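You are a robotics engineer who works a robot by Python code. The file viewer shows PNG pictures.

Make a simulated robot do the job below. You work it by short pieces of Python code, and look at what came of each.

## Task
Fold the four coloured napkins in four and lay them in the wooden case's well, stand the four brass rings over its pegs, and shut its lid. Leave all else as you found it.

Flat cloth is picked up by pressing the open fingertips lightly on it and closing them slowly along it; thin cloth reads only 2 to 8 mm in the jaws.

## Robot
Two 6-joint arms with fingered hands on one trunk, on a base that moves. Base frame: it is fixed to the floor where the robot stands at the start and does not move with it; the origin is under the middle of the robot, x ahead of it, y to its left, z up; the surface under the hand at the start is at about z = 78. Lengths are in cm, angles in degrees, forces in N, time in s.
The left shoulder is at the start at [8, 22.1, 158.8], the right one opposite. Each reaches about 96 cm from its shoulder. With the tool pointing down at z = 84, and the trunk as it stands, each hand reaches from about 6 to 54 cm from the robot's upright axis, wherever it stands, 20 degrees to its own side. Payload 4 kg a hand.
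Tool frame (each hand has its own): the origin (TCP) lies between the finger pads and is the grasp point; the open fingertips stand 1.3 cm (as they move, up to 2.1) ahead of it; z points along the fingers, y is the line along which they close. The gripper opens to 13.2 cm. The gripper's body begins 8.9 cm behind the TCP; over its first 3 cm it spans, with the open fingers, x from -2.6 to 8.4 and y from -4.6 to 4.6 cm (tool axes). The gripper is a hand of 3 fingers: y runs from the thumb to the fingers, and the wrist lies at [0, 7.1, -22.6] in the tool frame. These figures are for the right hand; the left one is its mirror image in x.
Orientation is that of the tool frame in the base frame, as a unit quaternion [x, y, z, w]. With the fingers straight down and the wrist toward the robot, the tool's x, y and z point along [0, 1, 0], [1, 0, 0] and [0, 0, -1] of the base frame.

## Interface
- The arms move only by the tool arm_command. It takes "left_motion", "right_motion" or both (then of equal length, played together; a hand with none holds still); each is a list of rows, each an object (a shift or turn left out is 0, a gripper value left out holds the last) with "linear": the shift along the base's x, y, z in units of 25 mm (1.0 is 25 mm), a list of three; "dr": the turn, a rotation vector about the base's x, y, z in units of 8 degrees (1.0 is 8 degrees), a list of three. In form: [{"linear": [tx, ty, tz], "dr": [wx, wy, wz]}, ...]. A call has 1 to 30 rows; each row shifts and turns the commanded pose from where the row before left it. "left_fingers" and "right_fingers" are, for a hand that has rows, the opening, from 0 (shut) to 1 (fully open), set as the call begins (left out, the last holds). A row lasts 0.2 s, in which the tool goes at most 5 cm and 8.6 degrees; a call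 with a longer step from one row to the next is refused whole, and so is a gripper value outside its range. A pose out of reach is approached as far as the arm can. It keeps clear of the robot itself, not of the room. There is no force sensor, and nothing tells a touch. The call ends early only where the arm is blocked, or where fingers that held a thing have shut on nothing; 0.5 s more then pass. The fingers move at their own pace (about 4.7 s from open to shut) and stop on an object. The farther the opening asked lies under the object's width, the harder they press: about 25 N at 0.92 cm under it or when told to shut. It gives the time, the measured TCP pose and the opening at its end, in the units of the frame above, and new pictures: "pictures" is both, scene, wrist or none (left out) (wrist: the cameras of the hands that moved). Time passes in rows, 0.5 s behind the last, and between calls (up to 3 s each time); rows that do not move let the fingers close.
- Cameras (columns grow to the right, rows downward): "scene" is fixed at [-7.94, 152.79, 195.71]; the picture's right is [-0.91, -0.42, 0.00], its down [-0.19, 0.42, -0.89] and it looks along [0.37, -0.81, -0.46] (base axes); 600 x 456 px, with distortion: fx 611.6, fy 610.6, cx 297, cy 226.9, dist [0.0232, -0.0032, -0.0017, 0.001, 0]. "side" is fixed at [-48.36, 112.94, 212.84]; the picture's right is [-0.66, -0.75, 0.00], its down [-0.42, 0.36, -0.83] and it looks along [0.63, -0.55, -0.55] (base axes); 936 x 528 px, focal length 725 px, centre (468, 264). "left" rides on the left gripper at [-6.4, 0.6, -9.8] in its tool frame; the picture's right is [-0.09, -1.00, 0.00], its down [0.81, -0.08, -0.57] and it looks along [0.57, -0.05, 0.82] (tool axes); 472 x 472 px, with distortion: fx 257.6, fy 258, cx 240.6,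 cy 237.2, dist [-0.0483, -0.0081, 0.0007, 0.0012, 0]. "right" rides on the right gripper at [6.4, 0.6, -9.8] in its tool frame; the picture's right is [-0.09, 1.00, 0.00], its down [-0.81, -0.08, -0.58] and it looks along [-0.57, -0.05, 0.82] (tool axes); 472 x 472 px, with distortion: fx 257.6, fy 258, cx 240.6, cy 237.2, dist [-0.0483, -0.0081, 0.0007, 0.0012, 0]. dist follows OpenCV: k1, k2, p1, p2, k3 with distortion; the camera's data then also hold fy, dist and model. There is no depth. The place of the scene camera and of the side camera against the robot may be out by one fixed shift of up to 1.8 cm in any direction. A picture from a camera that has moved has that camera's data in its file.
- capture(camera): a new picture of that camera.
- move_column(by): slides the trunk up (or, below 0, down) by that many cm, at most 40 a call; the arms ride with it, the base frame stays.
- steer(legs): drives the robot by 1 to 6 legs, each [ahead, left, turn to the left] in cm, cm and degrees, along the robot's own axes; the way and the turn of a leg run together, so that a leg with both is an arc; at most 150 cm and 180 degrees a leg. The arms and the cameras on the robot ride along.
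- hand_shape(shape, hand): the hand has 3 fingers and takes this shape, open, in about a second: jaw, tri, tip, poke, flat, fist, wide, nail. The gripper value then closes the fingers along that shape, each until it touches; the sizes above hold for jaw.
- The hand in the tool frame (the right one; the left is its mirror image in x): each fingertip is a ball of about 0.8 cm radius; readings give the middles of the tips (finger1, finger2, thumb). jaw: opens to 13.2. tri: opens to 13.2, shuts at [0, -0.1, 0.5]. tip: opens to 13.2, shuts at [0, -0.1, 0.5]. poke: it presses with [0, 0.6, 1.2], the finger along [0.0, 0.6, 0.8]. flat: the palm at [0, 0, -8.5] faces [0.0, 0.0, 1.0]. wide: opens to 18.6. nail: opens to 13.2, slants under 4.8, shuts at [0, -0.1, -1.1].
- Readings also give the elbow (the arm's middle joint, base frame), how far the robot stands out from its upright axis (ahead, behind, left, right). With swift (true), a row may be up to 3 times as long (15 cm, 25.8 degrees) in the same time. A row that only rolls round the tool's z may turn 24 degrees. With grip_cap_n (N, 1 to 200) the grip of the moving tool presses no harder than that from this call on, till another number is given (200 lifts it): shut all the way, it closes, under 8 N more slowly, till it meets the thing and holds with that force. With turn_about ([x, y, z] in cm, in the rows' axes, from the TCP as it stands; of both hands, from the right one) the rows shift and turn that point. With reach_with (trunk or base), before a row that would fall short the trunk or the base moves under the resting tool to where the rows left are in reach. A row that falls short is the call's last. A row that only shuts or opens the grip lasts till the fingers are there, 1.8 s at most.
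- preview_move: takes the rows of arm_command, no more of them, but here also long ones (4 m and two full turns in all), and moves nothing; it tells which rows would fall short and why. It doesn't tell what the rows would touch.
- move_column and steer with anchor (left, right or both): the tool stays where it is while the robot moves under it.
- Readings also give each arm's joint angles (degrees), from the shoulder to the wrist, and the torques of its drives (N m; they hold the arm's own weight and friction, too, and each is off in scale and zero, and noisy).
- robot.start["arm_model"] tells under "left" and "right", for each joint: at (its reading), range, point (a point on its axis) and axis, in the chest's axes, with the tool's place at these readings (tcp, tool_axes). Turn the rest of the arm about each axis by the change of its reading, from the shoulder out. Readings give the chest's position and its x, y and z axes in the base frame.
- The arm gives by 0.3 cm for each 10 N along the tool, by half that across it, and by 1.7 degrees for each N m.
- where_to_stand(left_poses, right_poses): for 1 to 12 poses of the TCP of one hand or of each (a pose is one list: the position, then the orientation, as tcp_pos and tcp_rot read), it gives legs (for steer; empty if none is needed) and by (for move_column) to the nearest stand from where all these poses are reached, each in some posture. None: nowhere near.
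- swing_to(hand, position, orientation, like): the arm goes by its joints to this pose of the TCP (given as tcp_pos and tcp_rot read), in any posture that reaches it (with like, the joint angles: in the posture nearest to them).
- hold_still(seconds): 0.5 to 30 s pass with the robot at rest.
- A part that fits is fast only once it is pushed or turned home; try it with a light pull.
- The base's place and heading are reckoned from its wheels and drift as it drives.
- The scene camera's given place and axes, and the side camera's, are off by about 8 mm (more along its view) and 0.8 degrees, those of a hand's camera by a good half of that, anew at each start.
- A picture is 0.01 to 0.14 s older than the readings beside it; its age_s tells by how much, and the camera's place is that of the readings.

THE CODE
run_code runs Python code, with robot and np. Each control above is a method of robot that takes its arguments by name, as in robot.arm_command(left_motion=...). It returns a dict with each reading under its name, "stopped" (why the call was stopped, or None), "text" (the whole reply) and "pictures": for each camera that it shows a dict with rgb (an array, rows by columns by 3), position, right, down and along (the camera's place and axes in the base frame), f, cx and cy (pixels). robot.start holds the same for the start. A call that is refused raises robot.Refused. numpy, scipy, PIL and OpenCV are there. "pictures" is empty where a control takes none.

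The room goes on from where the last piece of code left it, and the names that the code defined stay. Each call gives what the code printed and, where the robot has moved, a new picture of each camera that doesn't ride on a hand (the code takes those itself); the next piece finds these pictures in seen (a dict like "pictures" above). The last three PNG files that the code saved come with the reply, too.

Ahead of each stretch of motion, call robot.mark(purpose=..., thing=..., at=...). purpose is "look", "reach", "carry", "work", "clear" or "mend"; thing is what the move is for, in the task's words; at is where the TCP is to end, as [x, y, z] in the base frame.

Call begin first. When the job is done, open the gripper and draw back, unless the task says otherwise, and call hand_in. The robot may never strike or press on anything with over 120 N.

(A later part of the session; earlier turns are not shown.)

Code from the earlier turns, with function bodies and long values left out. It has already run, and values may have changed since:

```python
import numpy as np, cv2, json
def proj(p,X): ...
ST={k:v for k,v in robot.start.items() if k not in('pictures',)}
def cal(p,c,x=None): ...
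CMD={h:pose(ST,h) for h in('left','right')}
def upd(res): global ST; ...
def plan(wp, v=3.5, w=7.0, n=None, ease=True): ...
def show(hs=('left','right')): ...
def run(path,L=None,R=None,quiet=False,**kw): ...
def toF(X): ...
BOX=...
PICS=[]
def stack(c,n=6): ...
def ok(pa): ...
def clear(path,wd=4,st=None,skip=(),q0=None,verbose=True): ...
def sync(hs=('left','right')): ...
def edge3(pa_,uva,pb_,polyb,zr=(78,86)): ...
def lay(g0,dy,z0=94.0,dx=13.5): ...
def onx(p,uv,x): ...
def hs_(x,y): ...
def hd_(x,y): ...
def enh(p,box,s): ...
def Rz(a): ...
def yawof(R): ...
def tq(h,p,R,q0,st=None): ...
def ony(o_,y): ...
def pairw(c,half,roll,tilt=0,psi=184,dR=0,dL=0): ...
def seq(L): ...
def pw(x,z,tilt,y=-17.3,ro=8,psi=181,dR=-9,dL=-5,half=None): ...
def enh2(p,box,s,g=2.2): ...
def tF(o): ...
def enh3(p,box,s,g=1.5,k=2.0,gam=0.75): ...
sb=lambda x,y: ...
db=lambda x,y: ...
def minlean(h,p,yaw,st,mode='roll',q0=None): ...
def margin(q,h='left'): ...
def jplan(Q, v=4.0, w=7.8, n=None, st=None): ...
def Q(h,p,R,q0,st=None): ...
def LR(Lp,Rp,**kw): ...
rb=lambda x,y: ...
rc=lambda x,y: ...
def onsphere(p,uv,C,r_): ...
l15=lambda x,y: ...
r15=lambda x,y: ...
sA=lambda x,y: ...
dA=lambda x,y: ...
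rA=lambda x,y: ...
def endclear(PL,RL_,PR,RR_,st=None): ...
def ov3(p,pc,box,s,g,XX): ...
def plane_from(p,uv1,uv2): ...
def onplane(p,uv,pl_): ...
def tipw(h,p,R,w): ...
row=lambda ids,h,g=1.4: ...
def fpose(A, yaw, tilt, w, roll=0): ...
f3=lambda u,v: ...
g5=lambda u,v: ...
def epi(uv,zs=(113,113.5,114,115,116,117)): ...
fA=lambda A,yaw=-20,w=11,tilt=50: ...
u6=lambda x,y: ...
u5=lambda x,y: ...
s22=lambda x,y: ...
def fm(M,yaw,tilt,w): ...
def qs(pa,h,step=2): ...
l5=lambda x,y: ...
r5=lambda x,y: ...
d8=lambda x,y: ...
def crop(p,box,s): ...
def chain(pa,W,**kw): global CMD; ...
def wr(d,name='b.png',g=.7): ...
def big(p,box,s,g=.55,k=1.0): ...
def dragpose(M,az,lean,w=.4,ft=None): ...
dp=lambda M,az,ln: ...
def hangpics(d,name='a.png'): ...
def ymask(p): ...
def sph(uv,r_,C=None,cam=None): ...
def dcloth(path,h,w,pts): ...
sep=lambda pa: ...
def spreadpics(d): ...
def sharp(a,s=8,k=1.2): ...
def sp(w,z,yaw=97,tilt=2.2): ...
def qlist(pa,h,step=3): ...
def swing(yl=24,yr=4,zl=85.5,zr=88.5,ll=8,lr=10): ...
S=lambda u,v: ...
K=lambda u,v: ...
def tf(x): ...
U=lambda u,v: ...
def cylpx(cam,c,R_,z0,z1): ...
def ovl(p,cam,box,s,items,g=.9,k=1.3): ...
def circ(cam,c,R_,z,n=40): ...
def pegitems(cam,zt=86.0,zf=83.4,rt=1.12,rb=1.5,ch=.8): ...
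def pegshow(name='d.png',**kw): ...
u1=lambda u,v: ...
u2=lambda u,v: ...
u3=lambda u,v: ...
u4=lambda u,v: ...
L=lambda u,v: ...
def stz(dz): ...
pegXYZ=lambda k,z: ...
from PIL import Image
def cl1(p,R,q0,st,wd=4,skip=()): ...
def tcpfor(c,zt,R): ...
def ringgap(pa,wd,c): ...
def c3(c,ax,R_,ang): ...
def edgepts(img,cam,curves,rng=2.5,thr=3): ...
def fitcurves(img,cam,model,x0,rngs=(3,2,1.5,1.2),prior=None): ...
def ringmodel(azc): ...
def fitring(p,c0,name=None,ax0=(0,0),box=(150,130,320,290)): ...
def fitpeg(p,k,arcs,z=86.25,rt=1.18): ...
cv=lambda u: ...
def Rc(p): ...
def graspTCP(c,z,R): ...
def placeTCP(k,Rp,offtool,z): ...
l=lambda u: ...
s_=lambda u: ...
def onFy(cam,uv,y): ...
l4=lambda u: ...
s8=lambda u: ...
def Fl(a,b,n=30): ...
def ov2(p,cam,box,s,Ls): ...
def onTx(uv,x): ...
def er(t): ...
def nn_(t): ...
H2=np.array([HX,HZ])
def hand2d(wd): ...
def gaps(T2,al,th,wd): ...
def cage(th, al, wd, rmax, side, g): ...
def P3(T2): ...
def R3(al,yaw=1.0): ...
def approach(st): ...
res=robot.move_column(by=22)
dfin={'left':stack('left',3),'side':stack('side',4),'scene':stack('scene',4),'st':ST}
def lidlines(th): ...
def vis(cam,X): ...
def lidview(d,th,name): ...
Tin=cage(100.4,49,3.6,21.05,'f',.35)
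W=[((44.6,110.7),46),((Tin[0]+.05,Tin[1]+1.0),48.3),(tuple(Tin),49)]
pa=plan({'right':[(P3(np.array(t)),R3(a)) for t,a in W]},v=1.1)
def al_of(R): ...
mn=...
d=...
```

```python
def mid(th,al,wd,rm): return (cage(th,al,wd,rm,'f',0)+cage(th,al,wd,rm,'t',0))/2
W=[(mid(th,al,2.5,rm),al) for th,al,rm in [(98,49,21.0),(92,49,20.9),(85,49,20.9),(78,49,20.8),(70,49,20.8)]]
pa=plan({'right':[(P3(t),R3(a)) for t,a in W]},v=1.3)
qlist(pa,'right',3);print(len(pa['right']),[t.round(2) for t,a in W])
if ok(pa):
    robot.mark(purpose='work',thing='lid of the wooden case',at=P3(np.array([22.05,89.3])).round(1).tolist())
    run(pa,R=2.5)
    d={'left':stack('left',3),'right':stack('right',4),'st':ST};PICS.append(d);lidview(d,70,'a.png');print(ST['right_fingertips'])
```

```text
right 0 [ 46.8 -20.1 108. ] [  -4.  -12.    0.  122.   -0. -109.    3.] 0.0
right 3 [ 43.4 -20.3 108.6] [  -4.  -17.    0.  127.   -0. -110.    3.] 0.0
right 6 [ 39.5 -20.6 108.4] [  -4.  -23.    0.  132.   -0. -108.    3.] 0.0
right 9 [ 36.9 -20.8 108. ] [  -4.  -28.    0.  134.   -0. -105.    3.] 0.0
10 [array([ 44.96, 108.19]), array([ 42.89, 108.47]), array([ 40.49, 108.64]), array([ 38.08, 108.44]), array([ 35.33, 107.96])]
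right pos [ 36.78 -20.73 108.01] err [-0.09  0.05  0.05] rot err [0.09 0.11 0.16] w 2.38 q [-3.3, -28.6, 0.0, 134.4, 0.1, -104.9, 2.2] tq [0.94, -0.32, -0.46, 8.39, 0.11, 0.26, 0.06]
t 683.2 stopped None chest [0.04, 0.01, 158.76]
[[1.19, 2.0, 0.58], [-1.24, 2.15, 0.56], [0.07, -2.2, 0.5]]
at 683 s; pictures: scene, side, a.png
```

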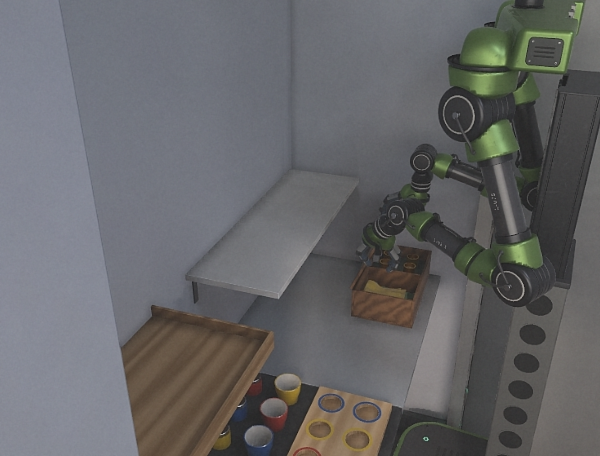

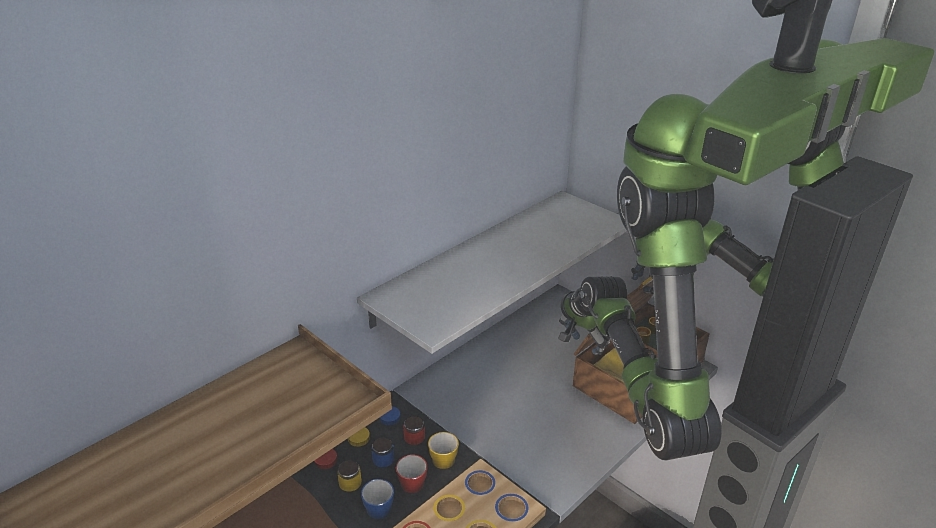

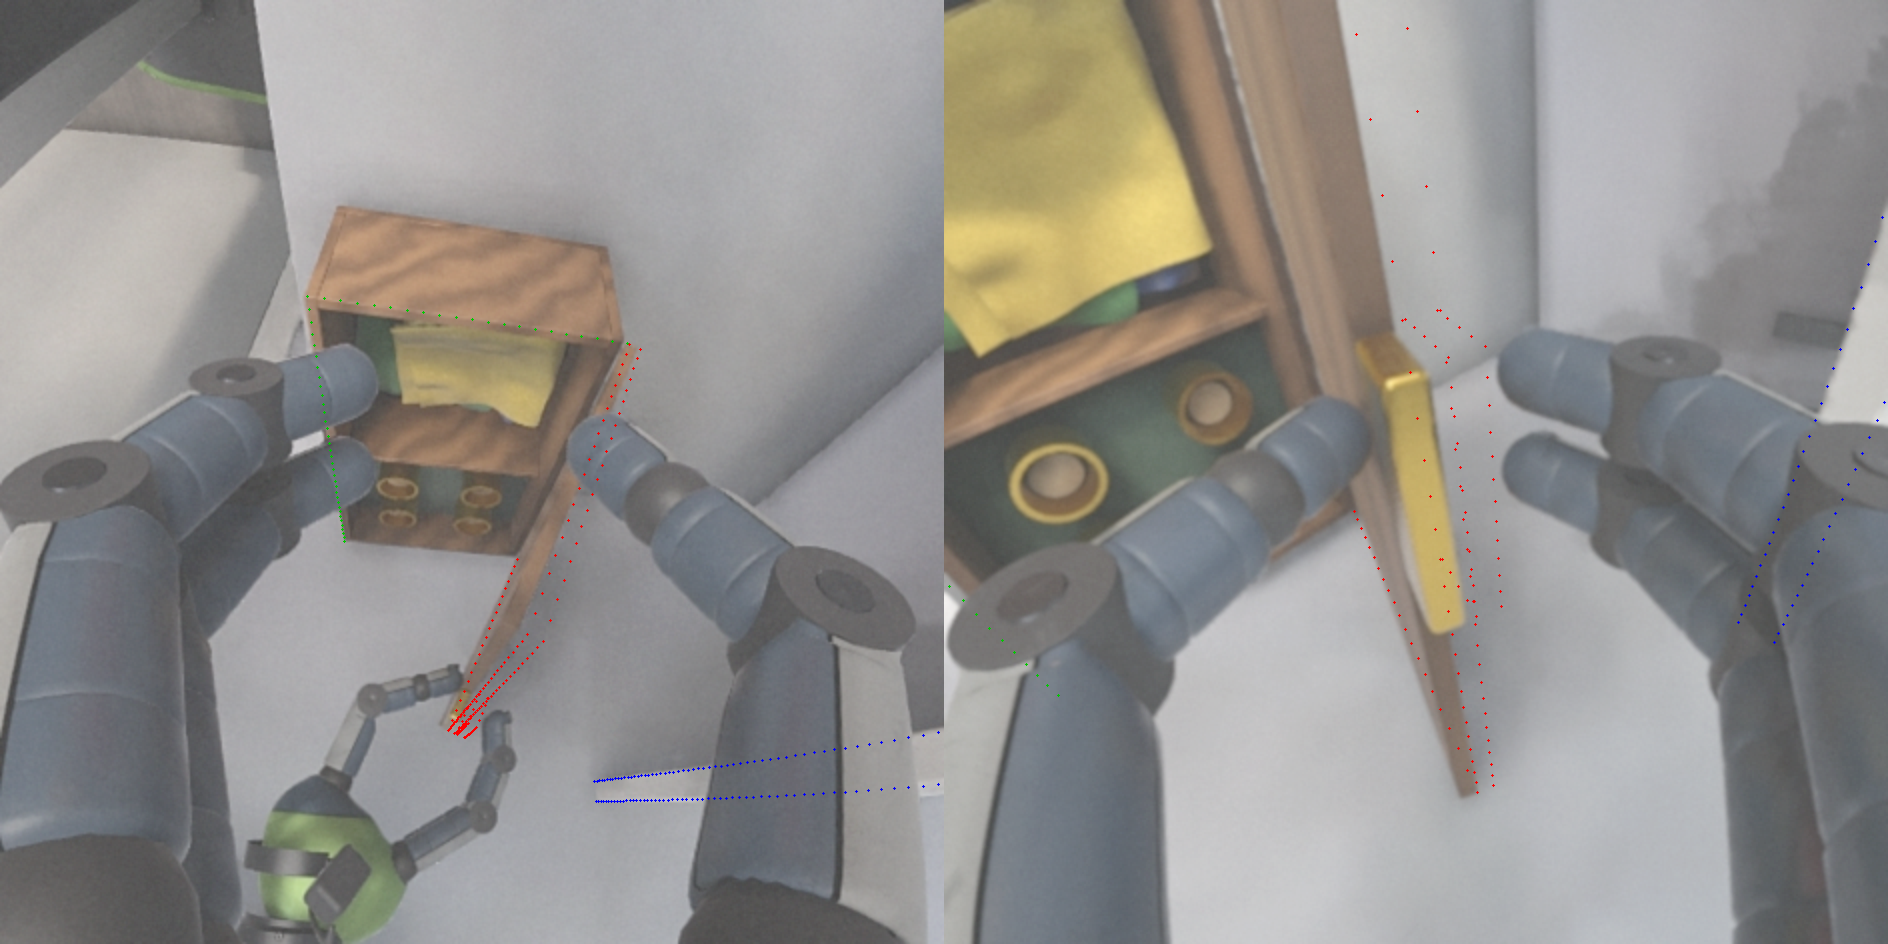

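```python
W=[(cage(th,al,2.45,rm,'t',0),al) for th,al,rm in [(60,49,20.8),(52,49,20.7),(44,48.5,20.7),(36,48,20.7),(28,47,20.75),(20,46,20.85),(13,45.5,21.0),(7,45,21.15)]]
pa=plan({'right':[(P3(t),R3(a)) for t,a in W]},v=1.8)
qlist(pa,'right',3);print(len(pa['right']),clear(pa,2.5,skip=tuple(k for k in BOX if k.startswith('lid') or k=='tab')))
if ok(pa):
    run(pa)
    d={'left':stack('left',3),'right':stack('right',4),'st':ST};PICS.append(d);lidview(d,7,'b.png');print(ST['right_fingertips'])
```

```text
right 0 [ 36.3 -20.8 107.8] [  -4.  -29.    0.  134.   -0. -104.    3.] 0.0
right 3 [ 32.2 -21.1 106. ] [ -4. -37.   0. 135.  -0. -97.   3.] 0.0
right 6 [ 28.5 -21.4 102.7] [ -4. -44.   0. 132.  -0. -87.   3.] 0.0
right 9 [ 25.9 -21.5  98.6] [ -4. -47.   0. 125.  -0. -75.   3.] 0.0
right 12 [ 24.2 -21.7  93.9] [ -4. -47.   0. 117.  -0. -65.   3.] 0.0
right 15 rows ikerr 0.0 qend [ -4. -47.   0. 113.  -0. -61.   3.] maxdq 4.0 {'wallN': (1.1, 'th', 14)}
between arms (18.2, 'f1', 'cam', 3)
15 1.0882880591027275
right pos [ 23.73 -21.64  92.21] err [-0.11  0.05  0.05] rot err [-0.21 -0.    0.14] w 2.38 q [-3.1, -47.2, 0.0, 113.3, -0.3, -61.2, 2.1] tq [1.55, -4.18, -0.58, 7.91, 0.07, 0.35, 0.01]
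t 686.7 stopped None chest [-0.04, -0.01, 158.76]
[[1.19, 2.0, 0.58], [-1.24, 2.15, 0.56], [0.06, -2.09, 0.46]]
at 687 s; pictures: scene, side, b.png
```

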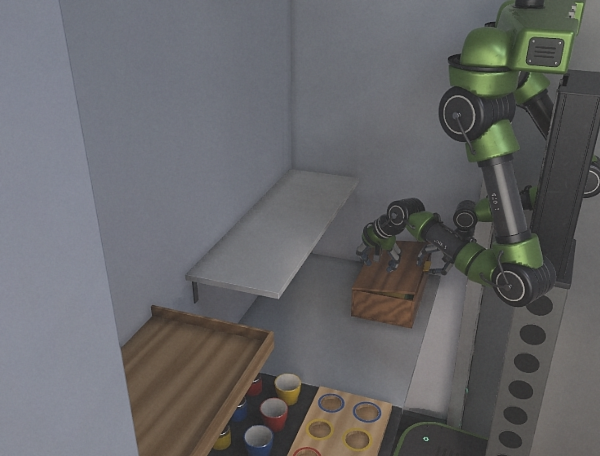

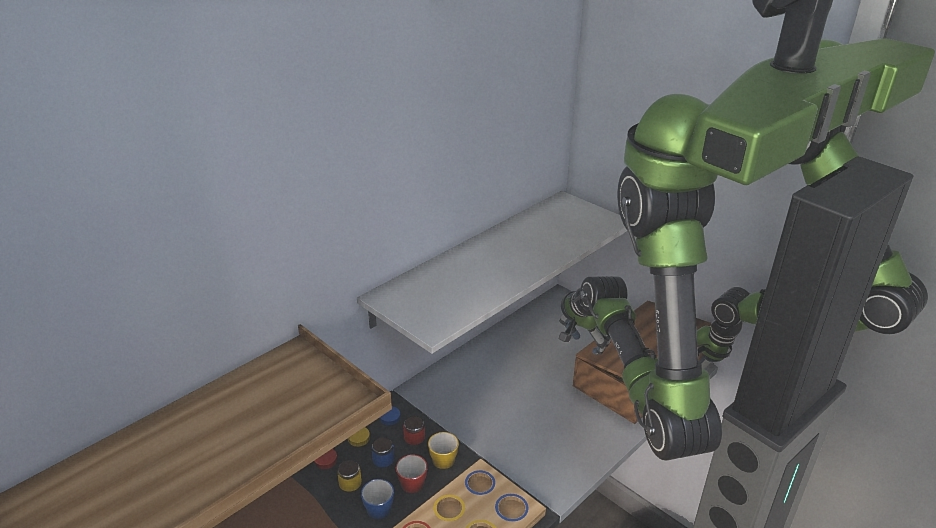

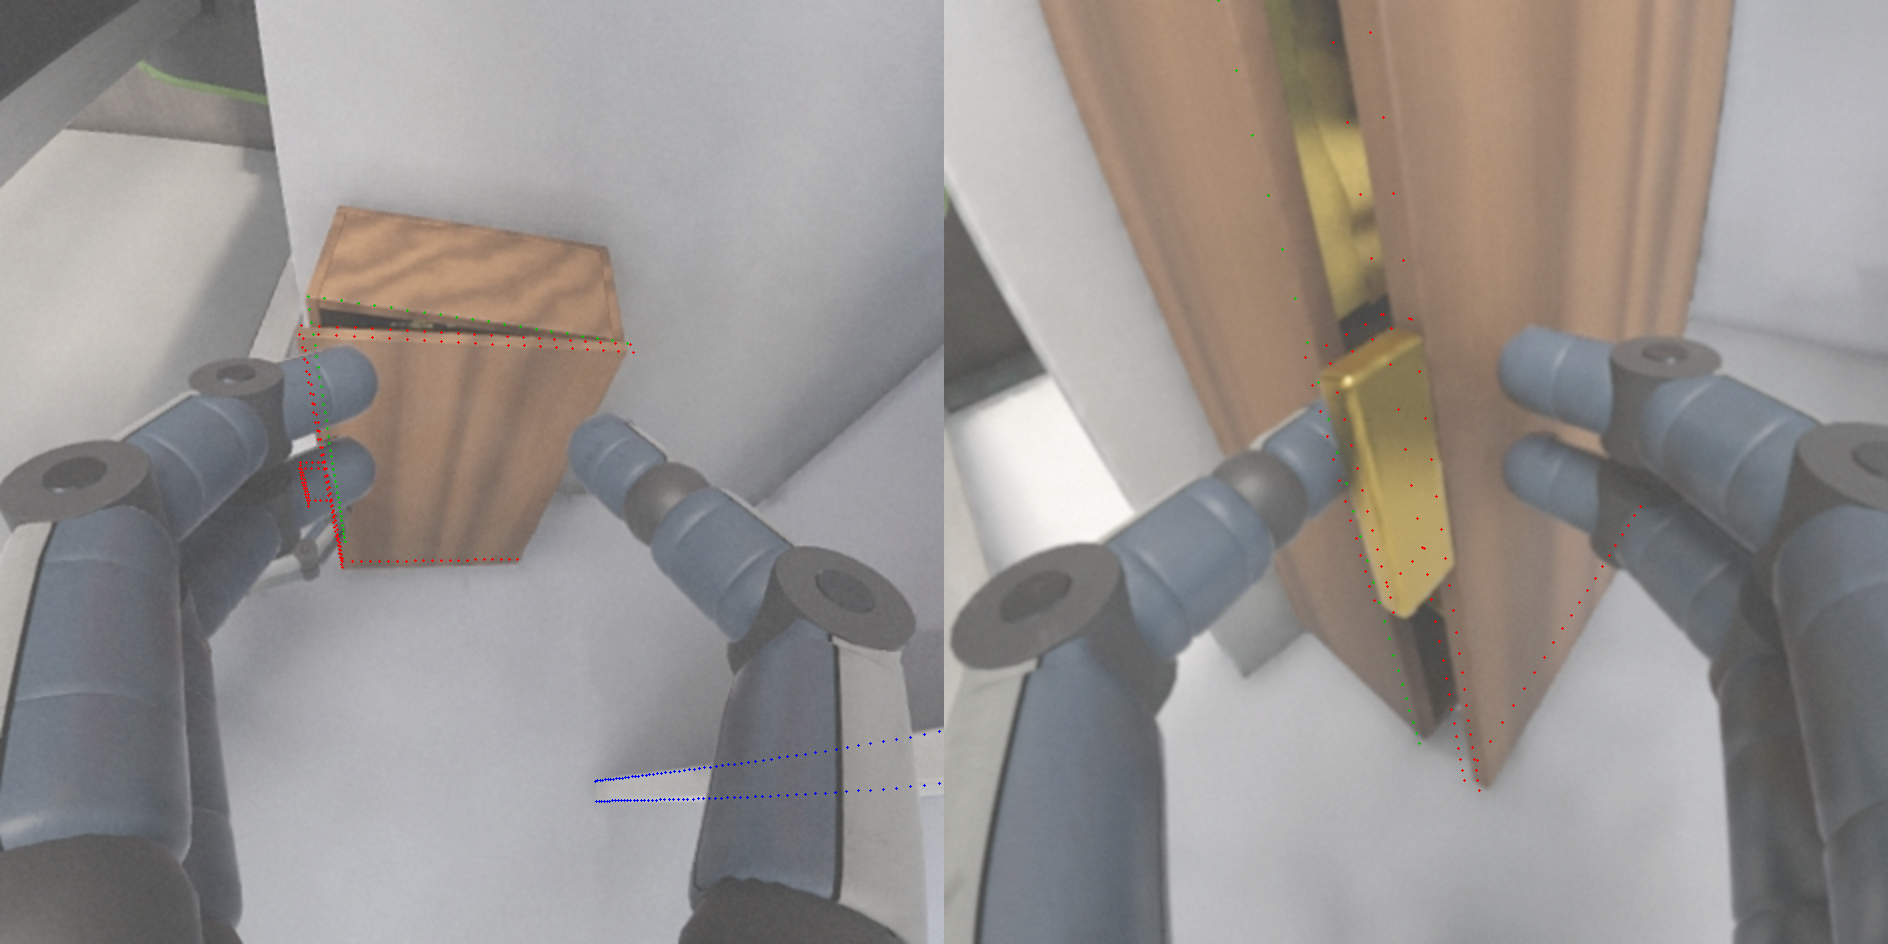

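```python
pa=plan({'right':[(P3(np.array([22.15,90.3])),R3(45)),(P3(np.array([22.15,88.95])),R3(45))]},v=.65)
print(len(pa['right']),gaps(np.array([22.15,88.95]),45,0,2.45))
if ok(pa):
    run(pa)
    d={'left':stack('left',3),'right':stack('right',4),'st':ST};PICS.append(d);lidview(d,0,'a.png');print(ST['right_fingertips'])
```

```text
7 {'f': np.float64(-0.11), 'fr': np.float64(18.2), 'f_shelf': np.float64(30.6), 'f_case': np.float64(0.7), 't': np.float64(0.51), 'tr': np.float64(21.2), 't_shelf': np.float64(36.6), 't_case': np.float64(0.3)}
right pos [ 23.65 -21.65  88.95] err [-0.07  0.05  0.  ] rot err [-0.21 -0.    0.14] w 2.56 q [-2.8, -44.6, 0.0, 106.4, -0.3, -56.9, 1.8] tq [1.06, -4.25, -0.55, 6.98, 0.1, 0.21, 0.02]
t 689.5 stopped None chest [-0.06, 0.02, 158.76]
[[1.21, 2.1, 0.45], [-1.16, 2.05, 0.5], [0.06, -2.09, 0.46]]
at 690 s; pictures: scene, side, a.png
```

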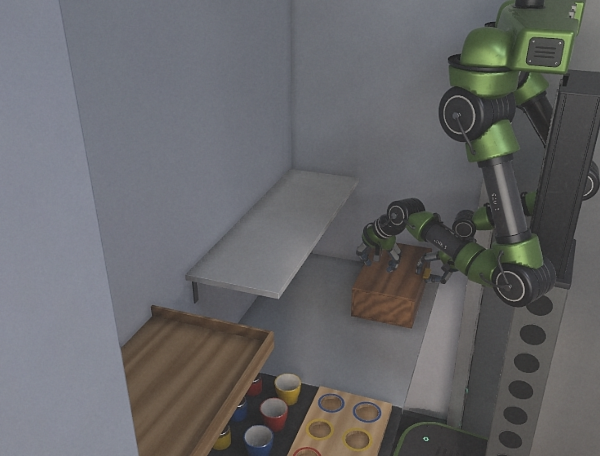

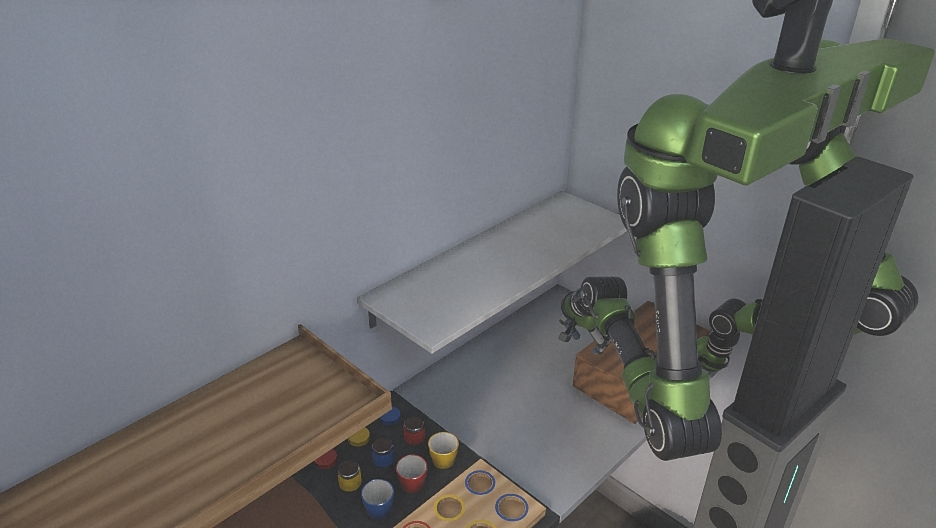

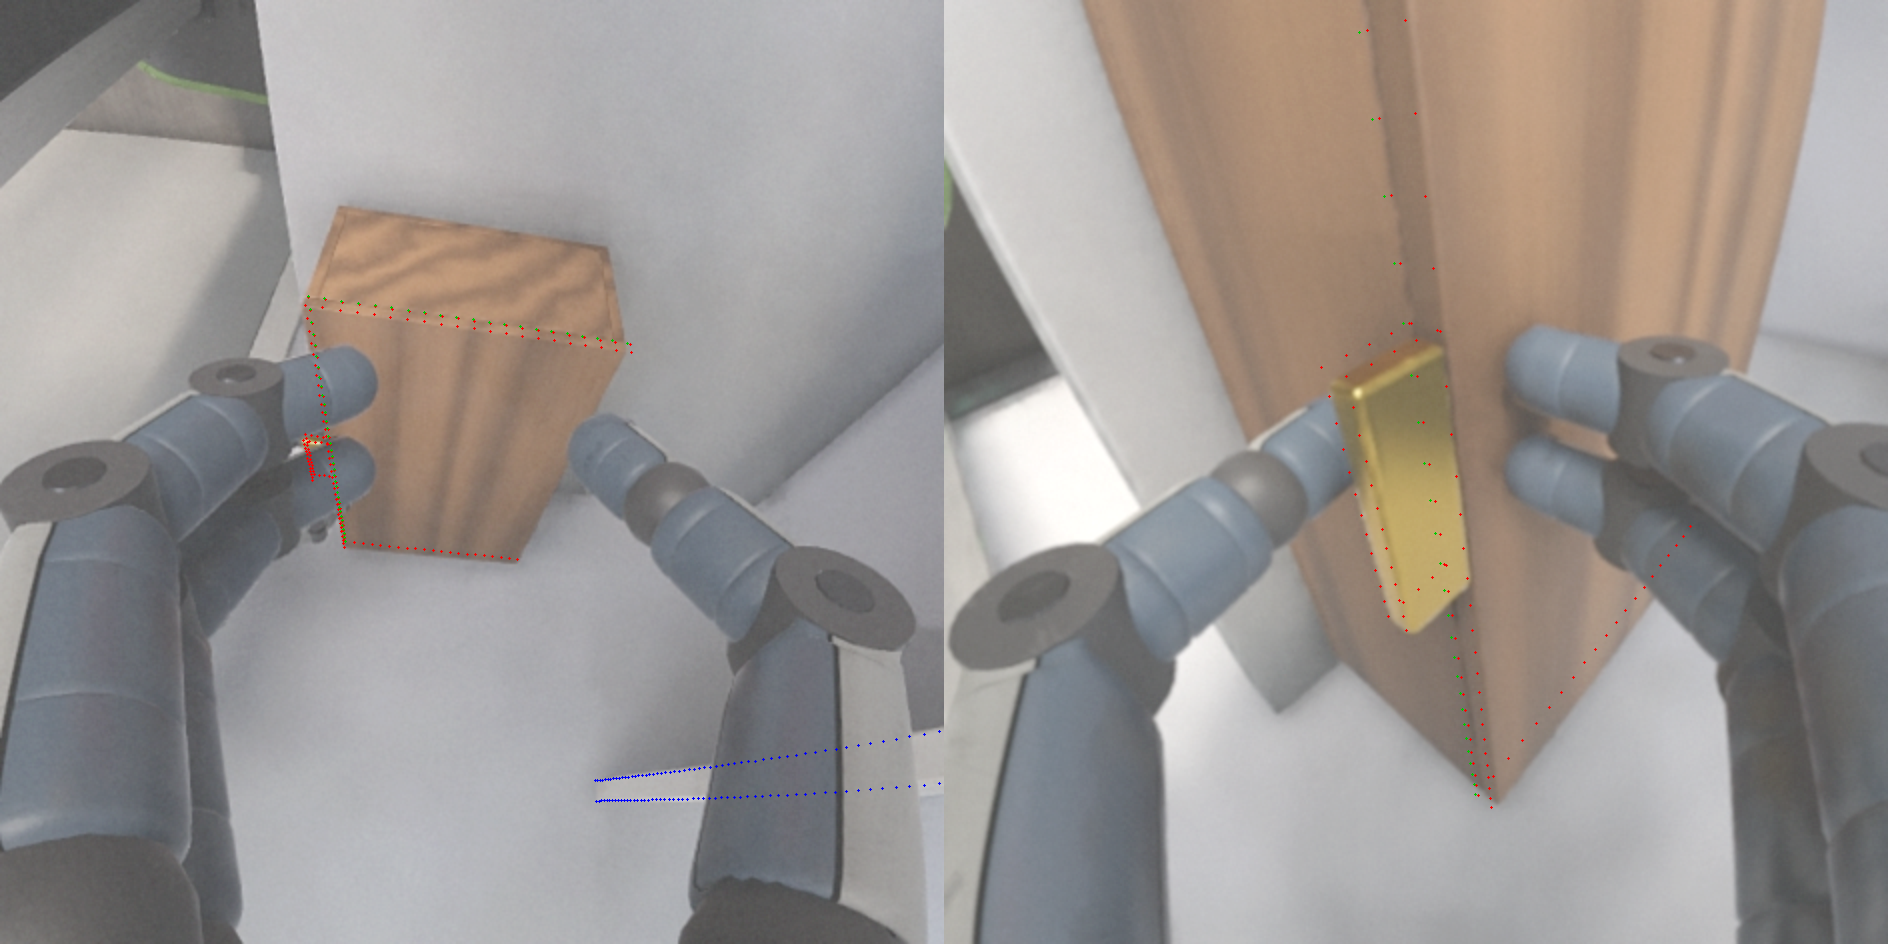

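```python
W=[((21.5,89.2),46),((20.0,89.7),50),((19.0,94),56),((19.5,105),61)]
p1=plan({'right':[(P3(np.array(t)),R3(a)) for t,a in W[:2]]},v=.7,w=3,ease=False)
pa,_=chain(p1,{'right':[(P3(np.array(t)),R3(a)) for t,a in W[2:]]},v=2.5)
pa['left']=[CMD['left']]*len(pa['right'])
mn=9
for i,(p,R) in enumerate(pa['right']):
    f=toF(p)
    gs=[gaps(f[[0,2]],al_of(R),0,w) for w in (2.5,min(9,2.5+.56*(i+2)))]
    print(i,f.round(1),[(float(g_['f']),float(g_['t'])) for g_ in gs]);mn=min(mn,min(min(g_['f'],g_['t']) for g_ in gs))
c=clear(pa,9,skip=tuple(k for k in BOX if k.startswith('lid') or k=='tab'));print(mn,c)
if mn>-.05 and ok(pa):
    robot.mark(purpose='clear',thing='lid of the wooden case',at=pa['right'][-1][0].round(1).tolist())
    run(pa,L=9,R=9)
    d={'left':stack('left',3),'right':stack('right',3),'side':stack('side',4),'scene':stack('scene',4),'st':ST};PICS.append(d);lidview(d,0,'b.png')
    Image.fromarray(big(d['scene'],(200,200,460,456),4,.75,1.25)).save('c.png')
```

```text
0 [ 21.6 -23.3  89.2] [(0.09, 0.43), (0.48, 0.89)]
1 [ 21.1 -23.3  89.3] [(0.24, 0.36), (0.81, 1.14)]
2 [ 20.5 -23.3  89.5] [(0.38, 0.52), (1.12, 1.64)]
3 [ 20.  -23.3  89.7] [(0.51, 0.91), (1.4, 2.28)]
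4 [ 19.7 -23.3  90.5] [(1.35, 1.09), (2.35, 2.5)]
5 [ 19.2 -23.3  92.4] [(3.09, 2.09), (4.19, 3.28)]
6 [ 19.  -23.3  94.8] [(5.44, 4.06), (6.62, 4.58)]
7 [ 19.  -23.3  97.3] [(7.86, 6.26), (9.15, 6.3)]
8 [ 19.1 -23.3  99.7] [(10.28, 8.61), (11.69, 8.33)]
9 [ 19.2 -23.3 102.2] [(12.72, 11.02), (14.24, 10.5)]
10 [ 19.4 -23.3 104.1] [(14.56, 12.86), (16.14, 12.18)]
11 [ 19.5 -23.3 105. ] [(15.43, 13.73), (16.99, 12.98)]
right 12 rows ikerr 0.0 qend [  -2.  -49.    0.  140.    0. -102.    1.] maxdq 7.0 {'wallN': (2.9, 'th', 0), 'div': (3.9, 'th', 0)}
left 12 rows ikerr 0.0 qend [ -27.  -33.    0.  134.   -9.  -57. -135.] maxdq 1.0 {}
between arms (20.0, 'f1', 'cam', 8)
0.09 3.3059318590078837
right pos [ 21.05 -21.84 104.96] err [-0.03  0.04 -0.04] rot err [0.23 0.18 0.06] w 9.04 q [-0.5, -49.1, 0.0, 140.1, 0.0, -102.2, -0.6] tq [1.23, -4.14, -0.47, 8.67, 0.09, -0.1, -0.05]
left pos [ 30.97   7.08 107.06] err [-0.03  0.08  0.06] rot err [ 0.18  0.15 -0.1 ] w 8.93 q [-27.3, -33.6, 0.0, 134.2, -9.4, -57.0, -134.8] tq [0.62, -1.95, 0.5, 8.96, -0.24, 0.68, 0.29]
t 692.4 stopped None chest [-0.02, 0.01, 158.76]
at 692 s; pictures: scene, side, b.png, c.png
```

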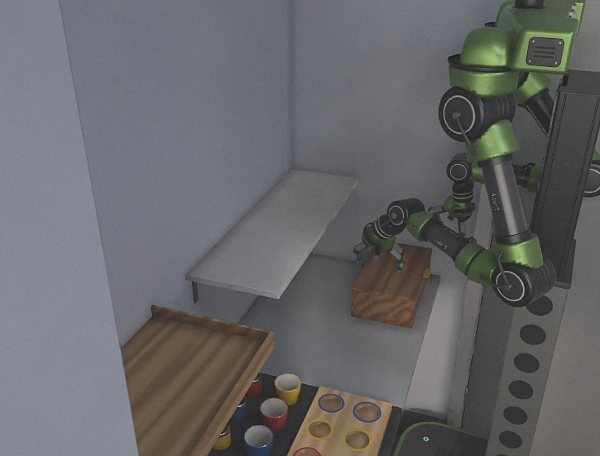

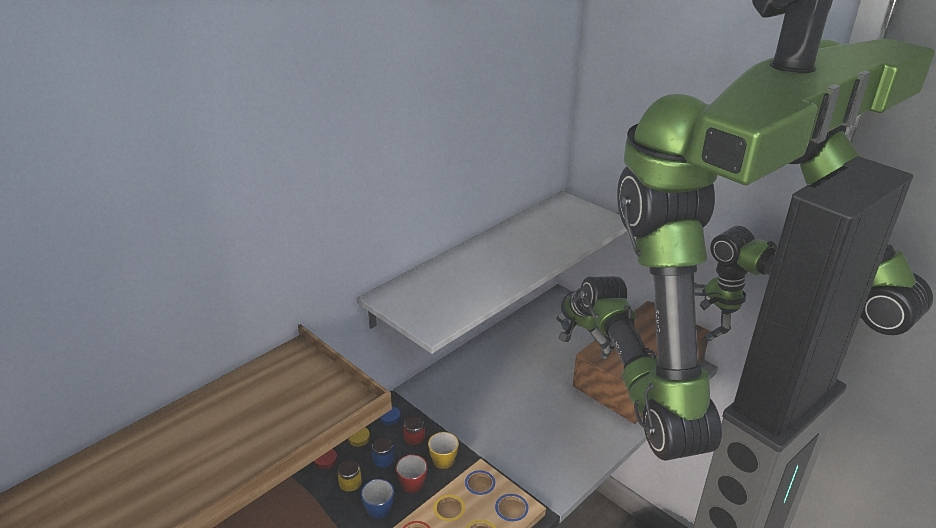

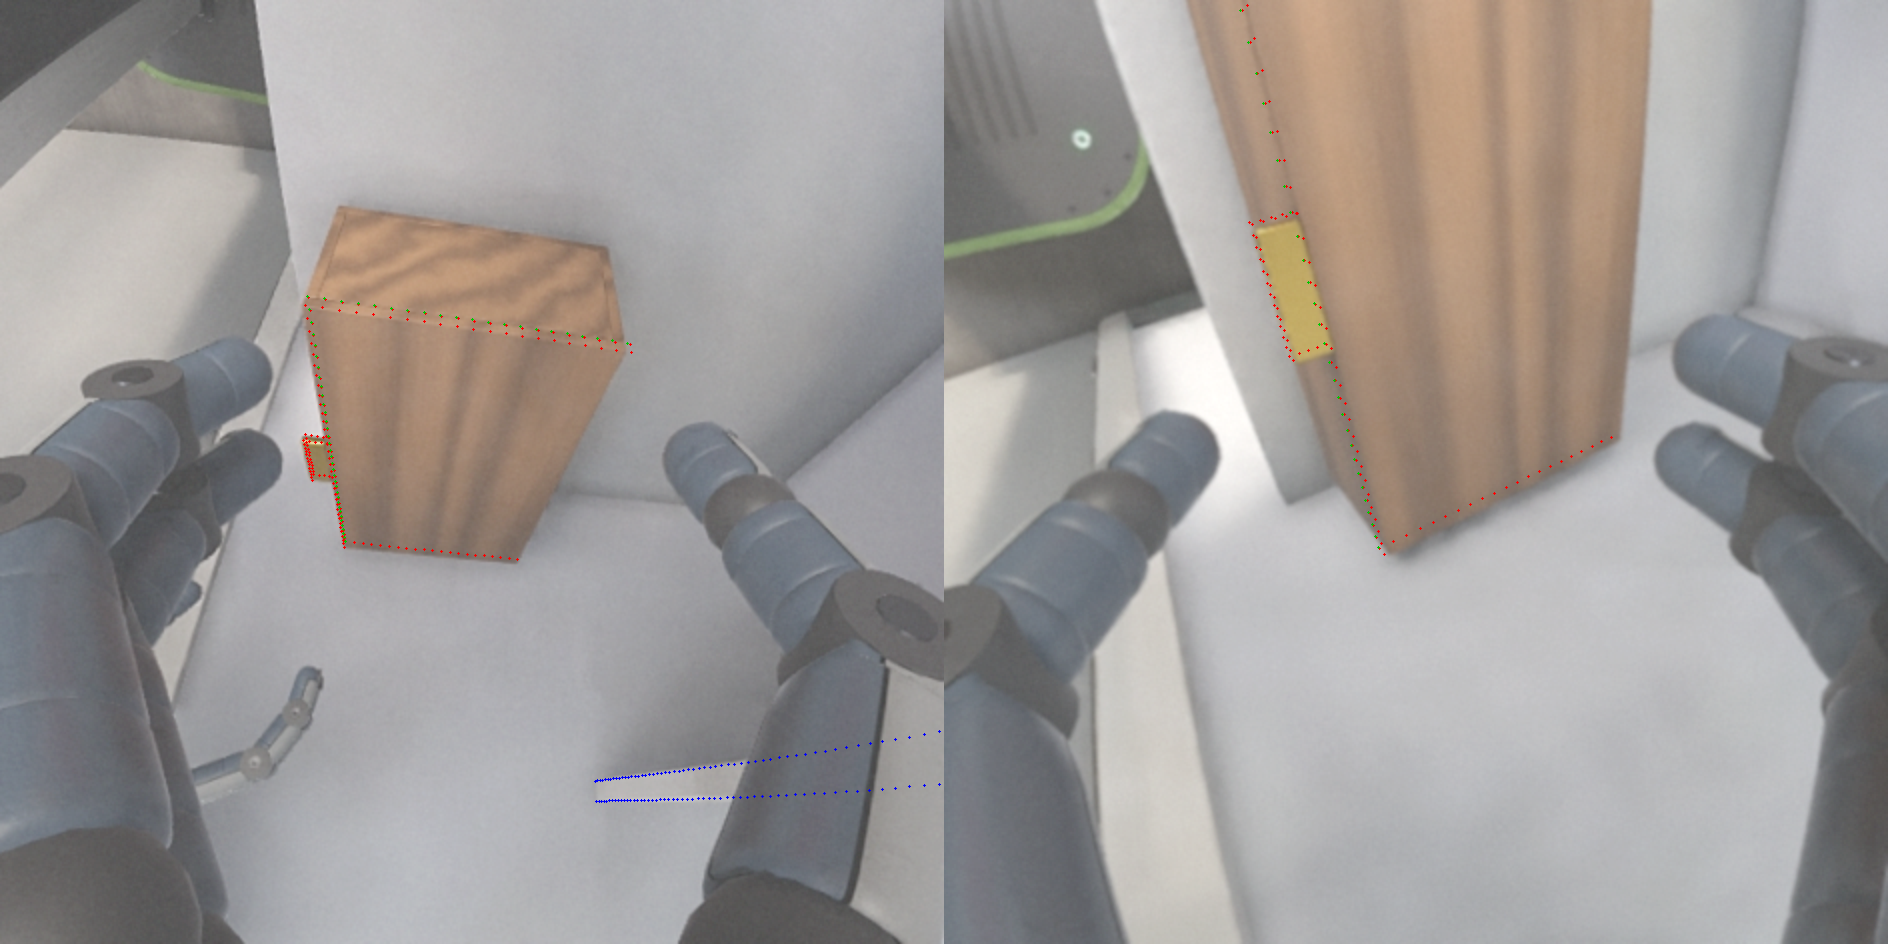

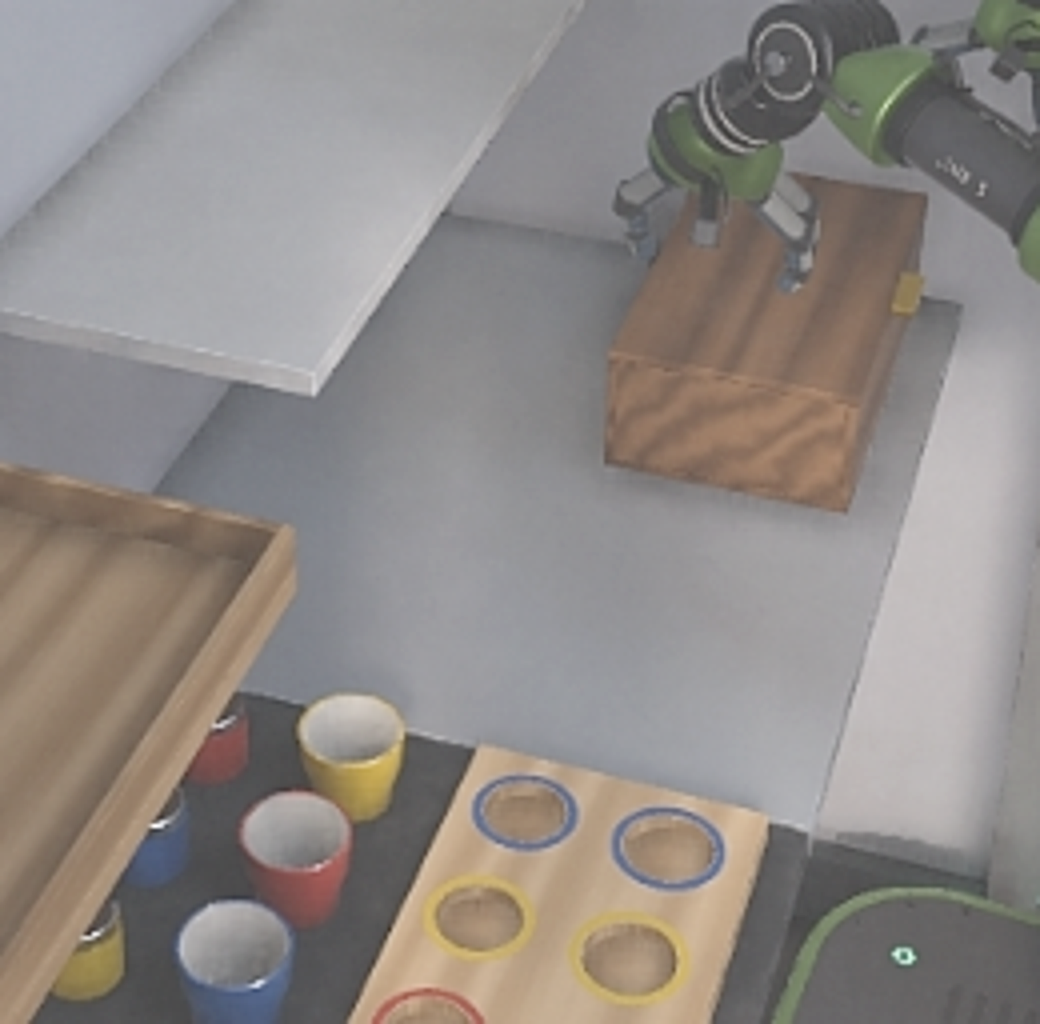

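```python
s0=robot.start['pictures'];print(list(s0))
A_=big(s0['side'],(260,180,760,528),2,.8,1.2);B_=big(d['side'],(260,180,760,528),2,.8,1.2)
Image.fromarray(np.hstack([A_,B_])).save('d.png')
```

```text
['scene', 'right', 'left', 'side']
at 692 s; pictures: d.png
```

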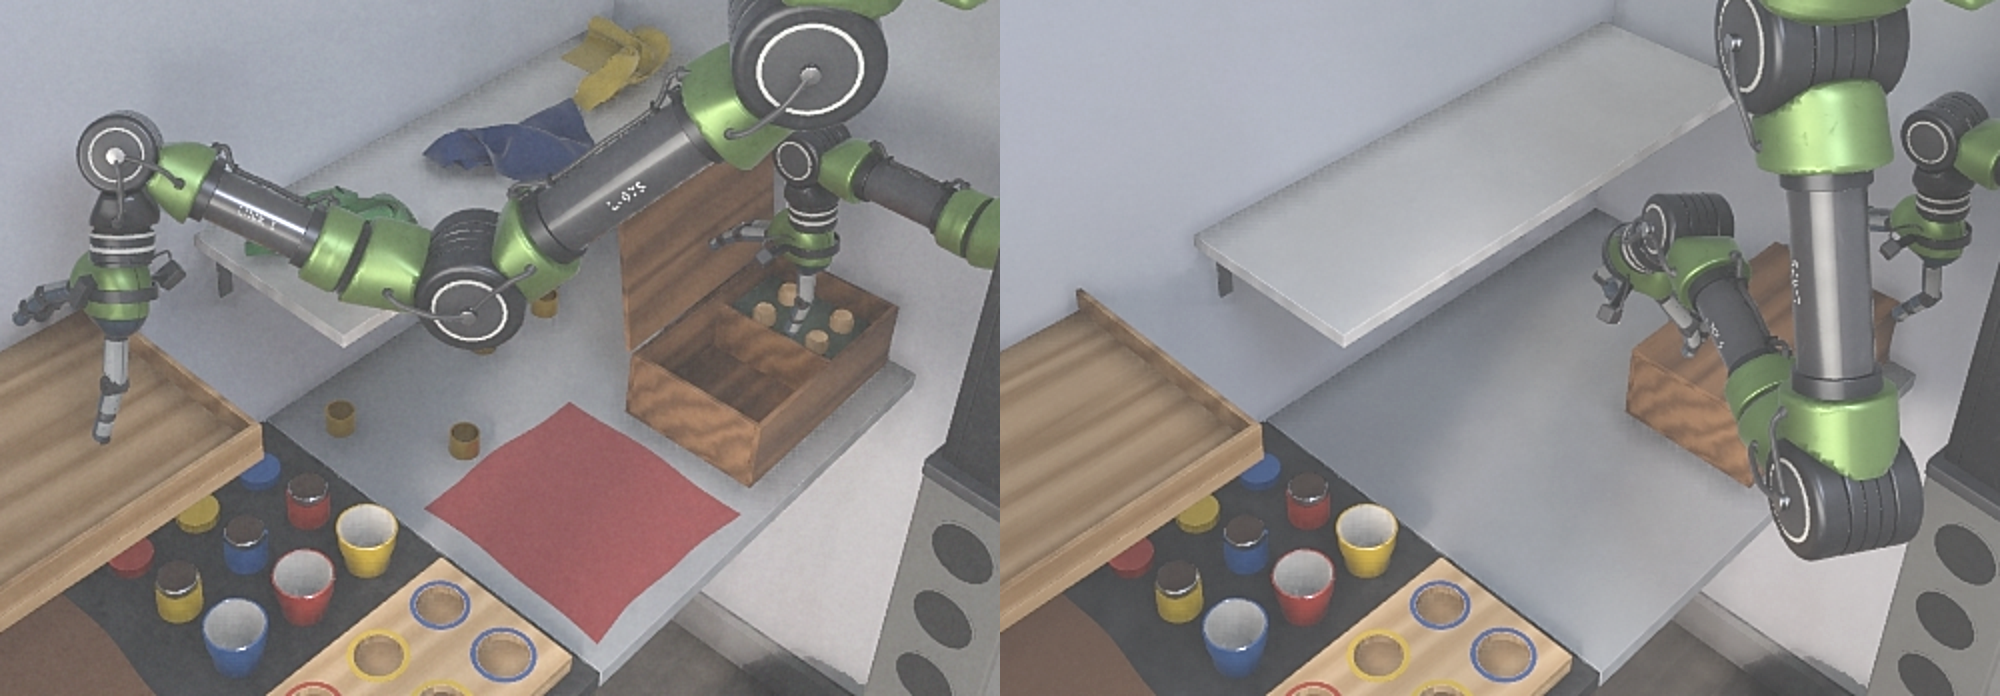

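Request:
hand_in()

```text
Handed in.
```

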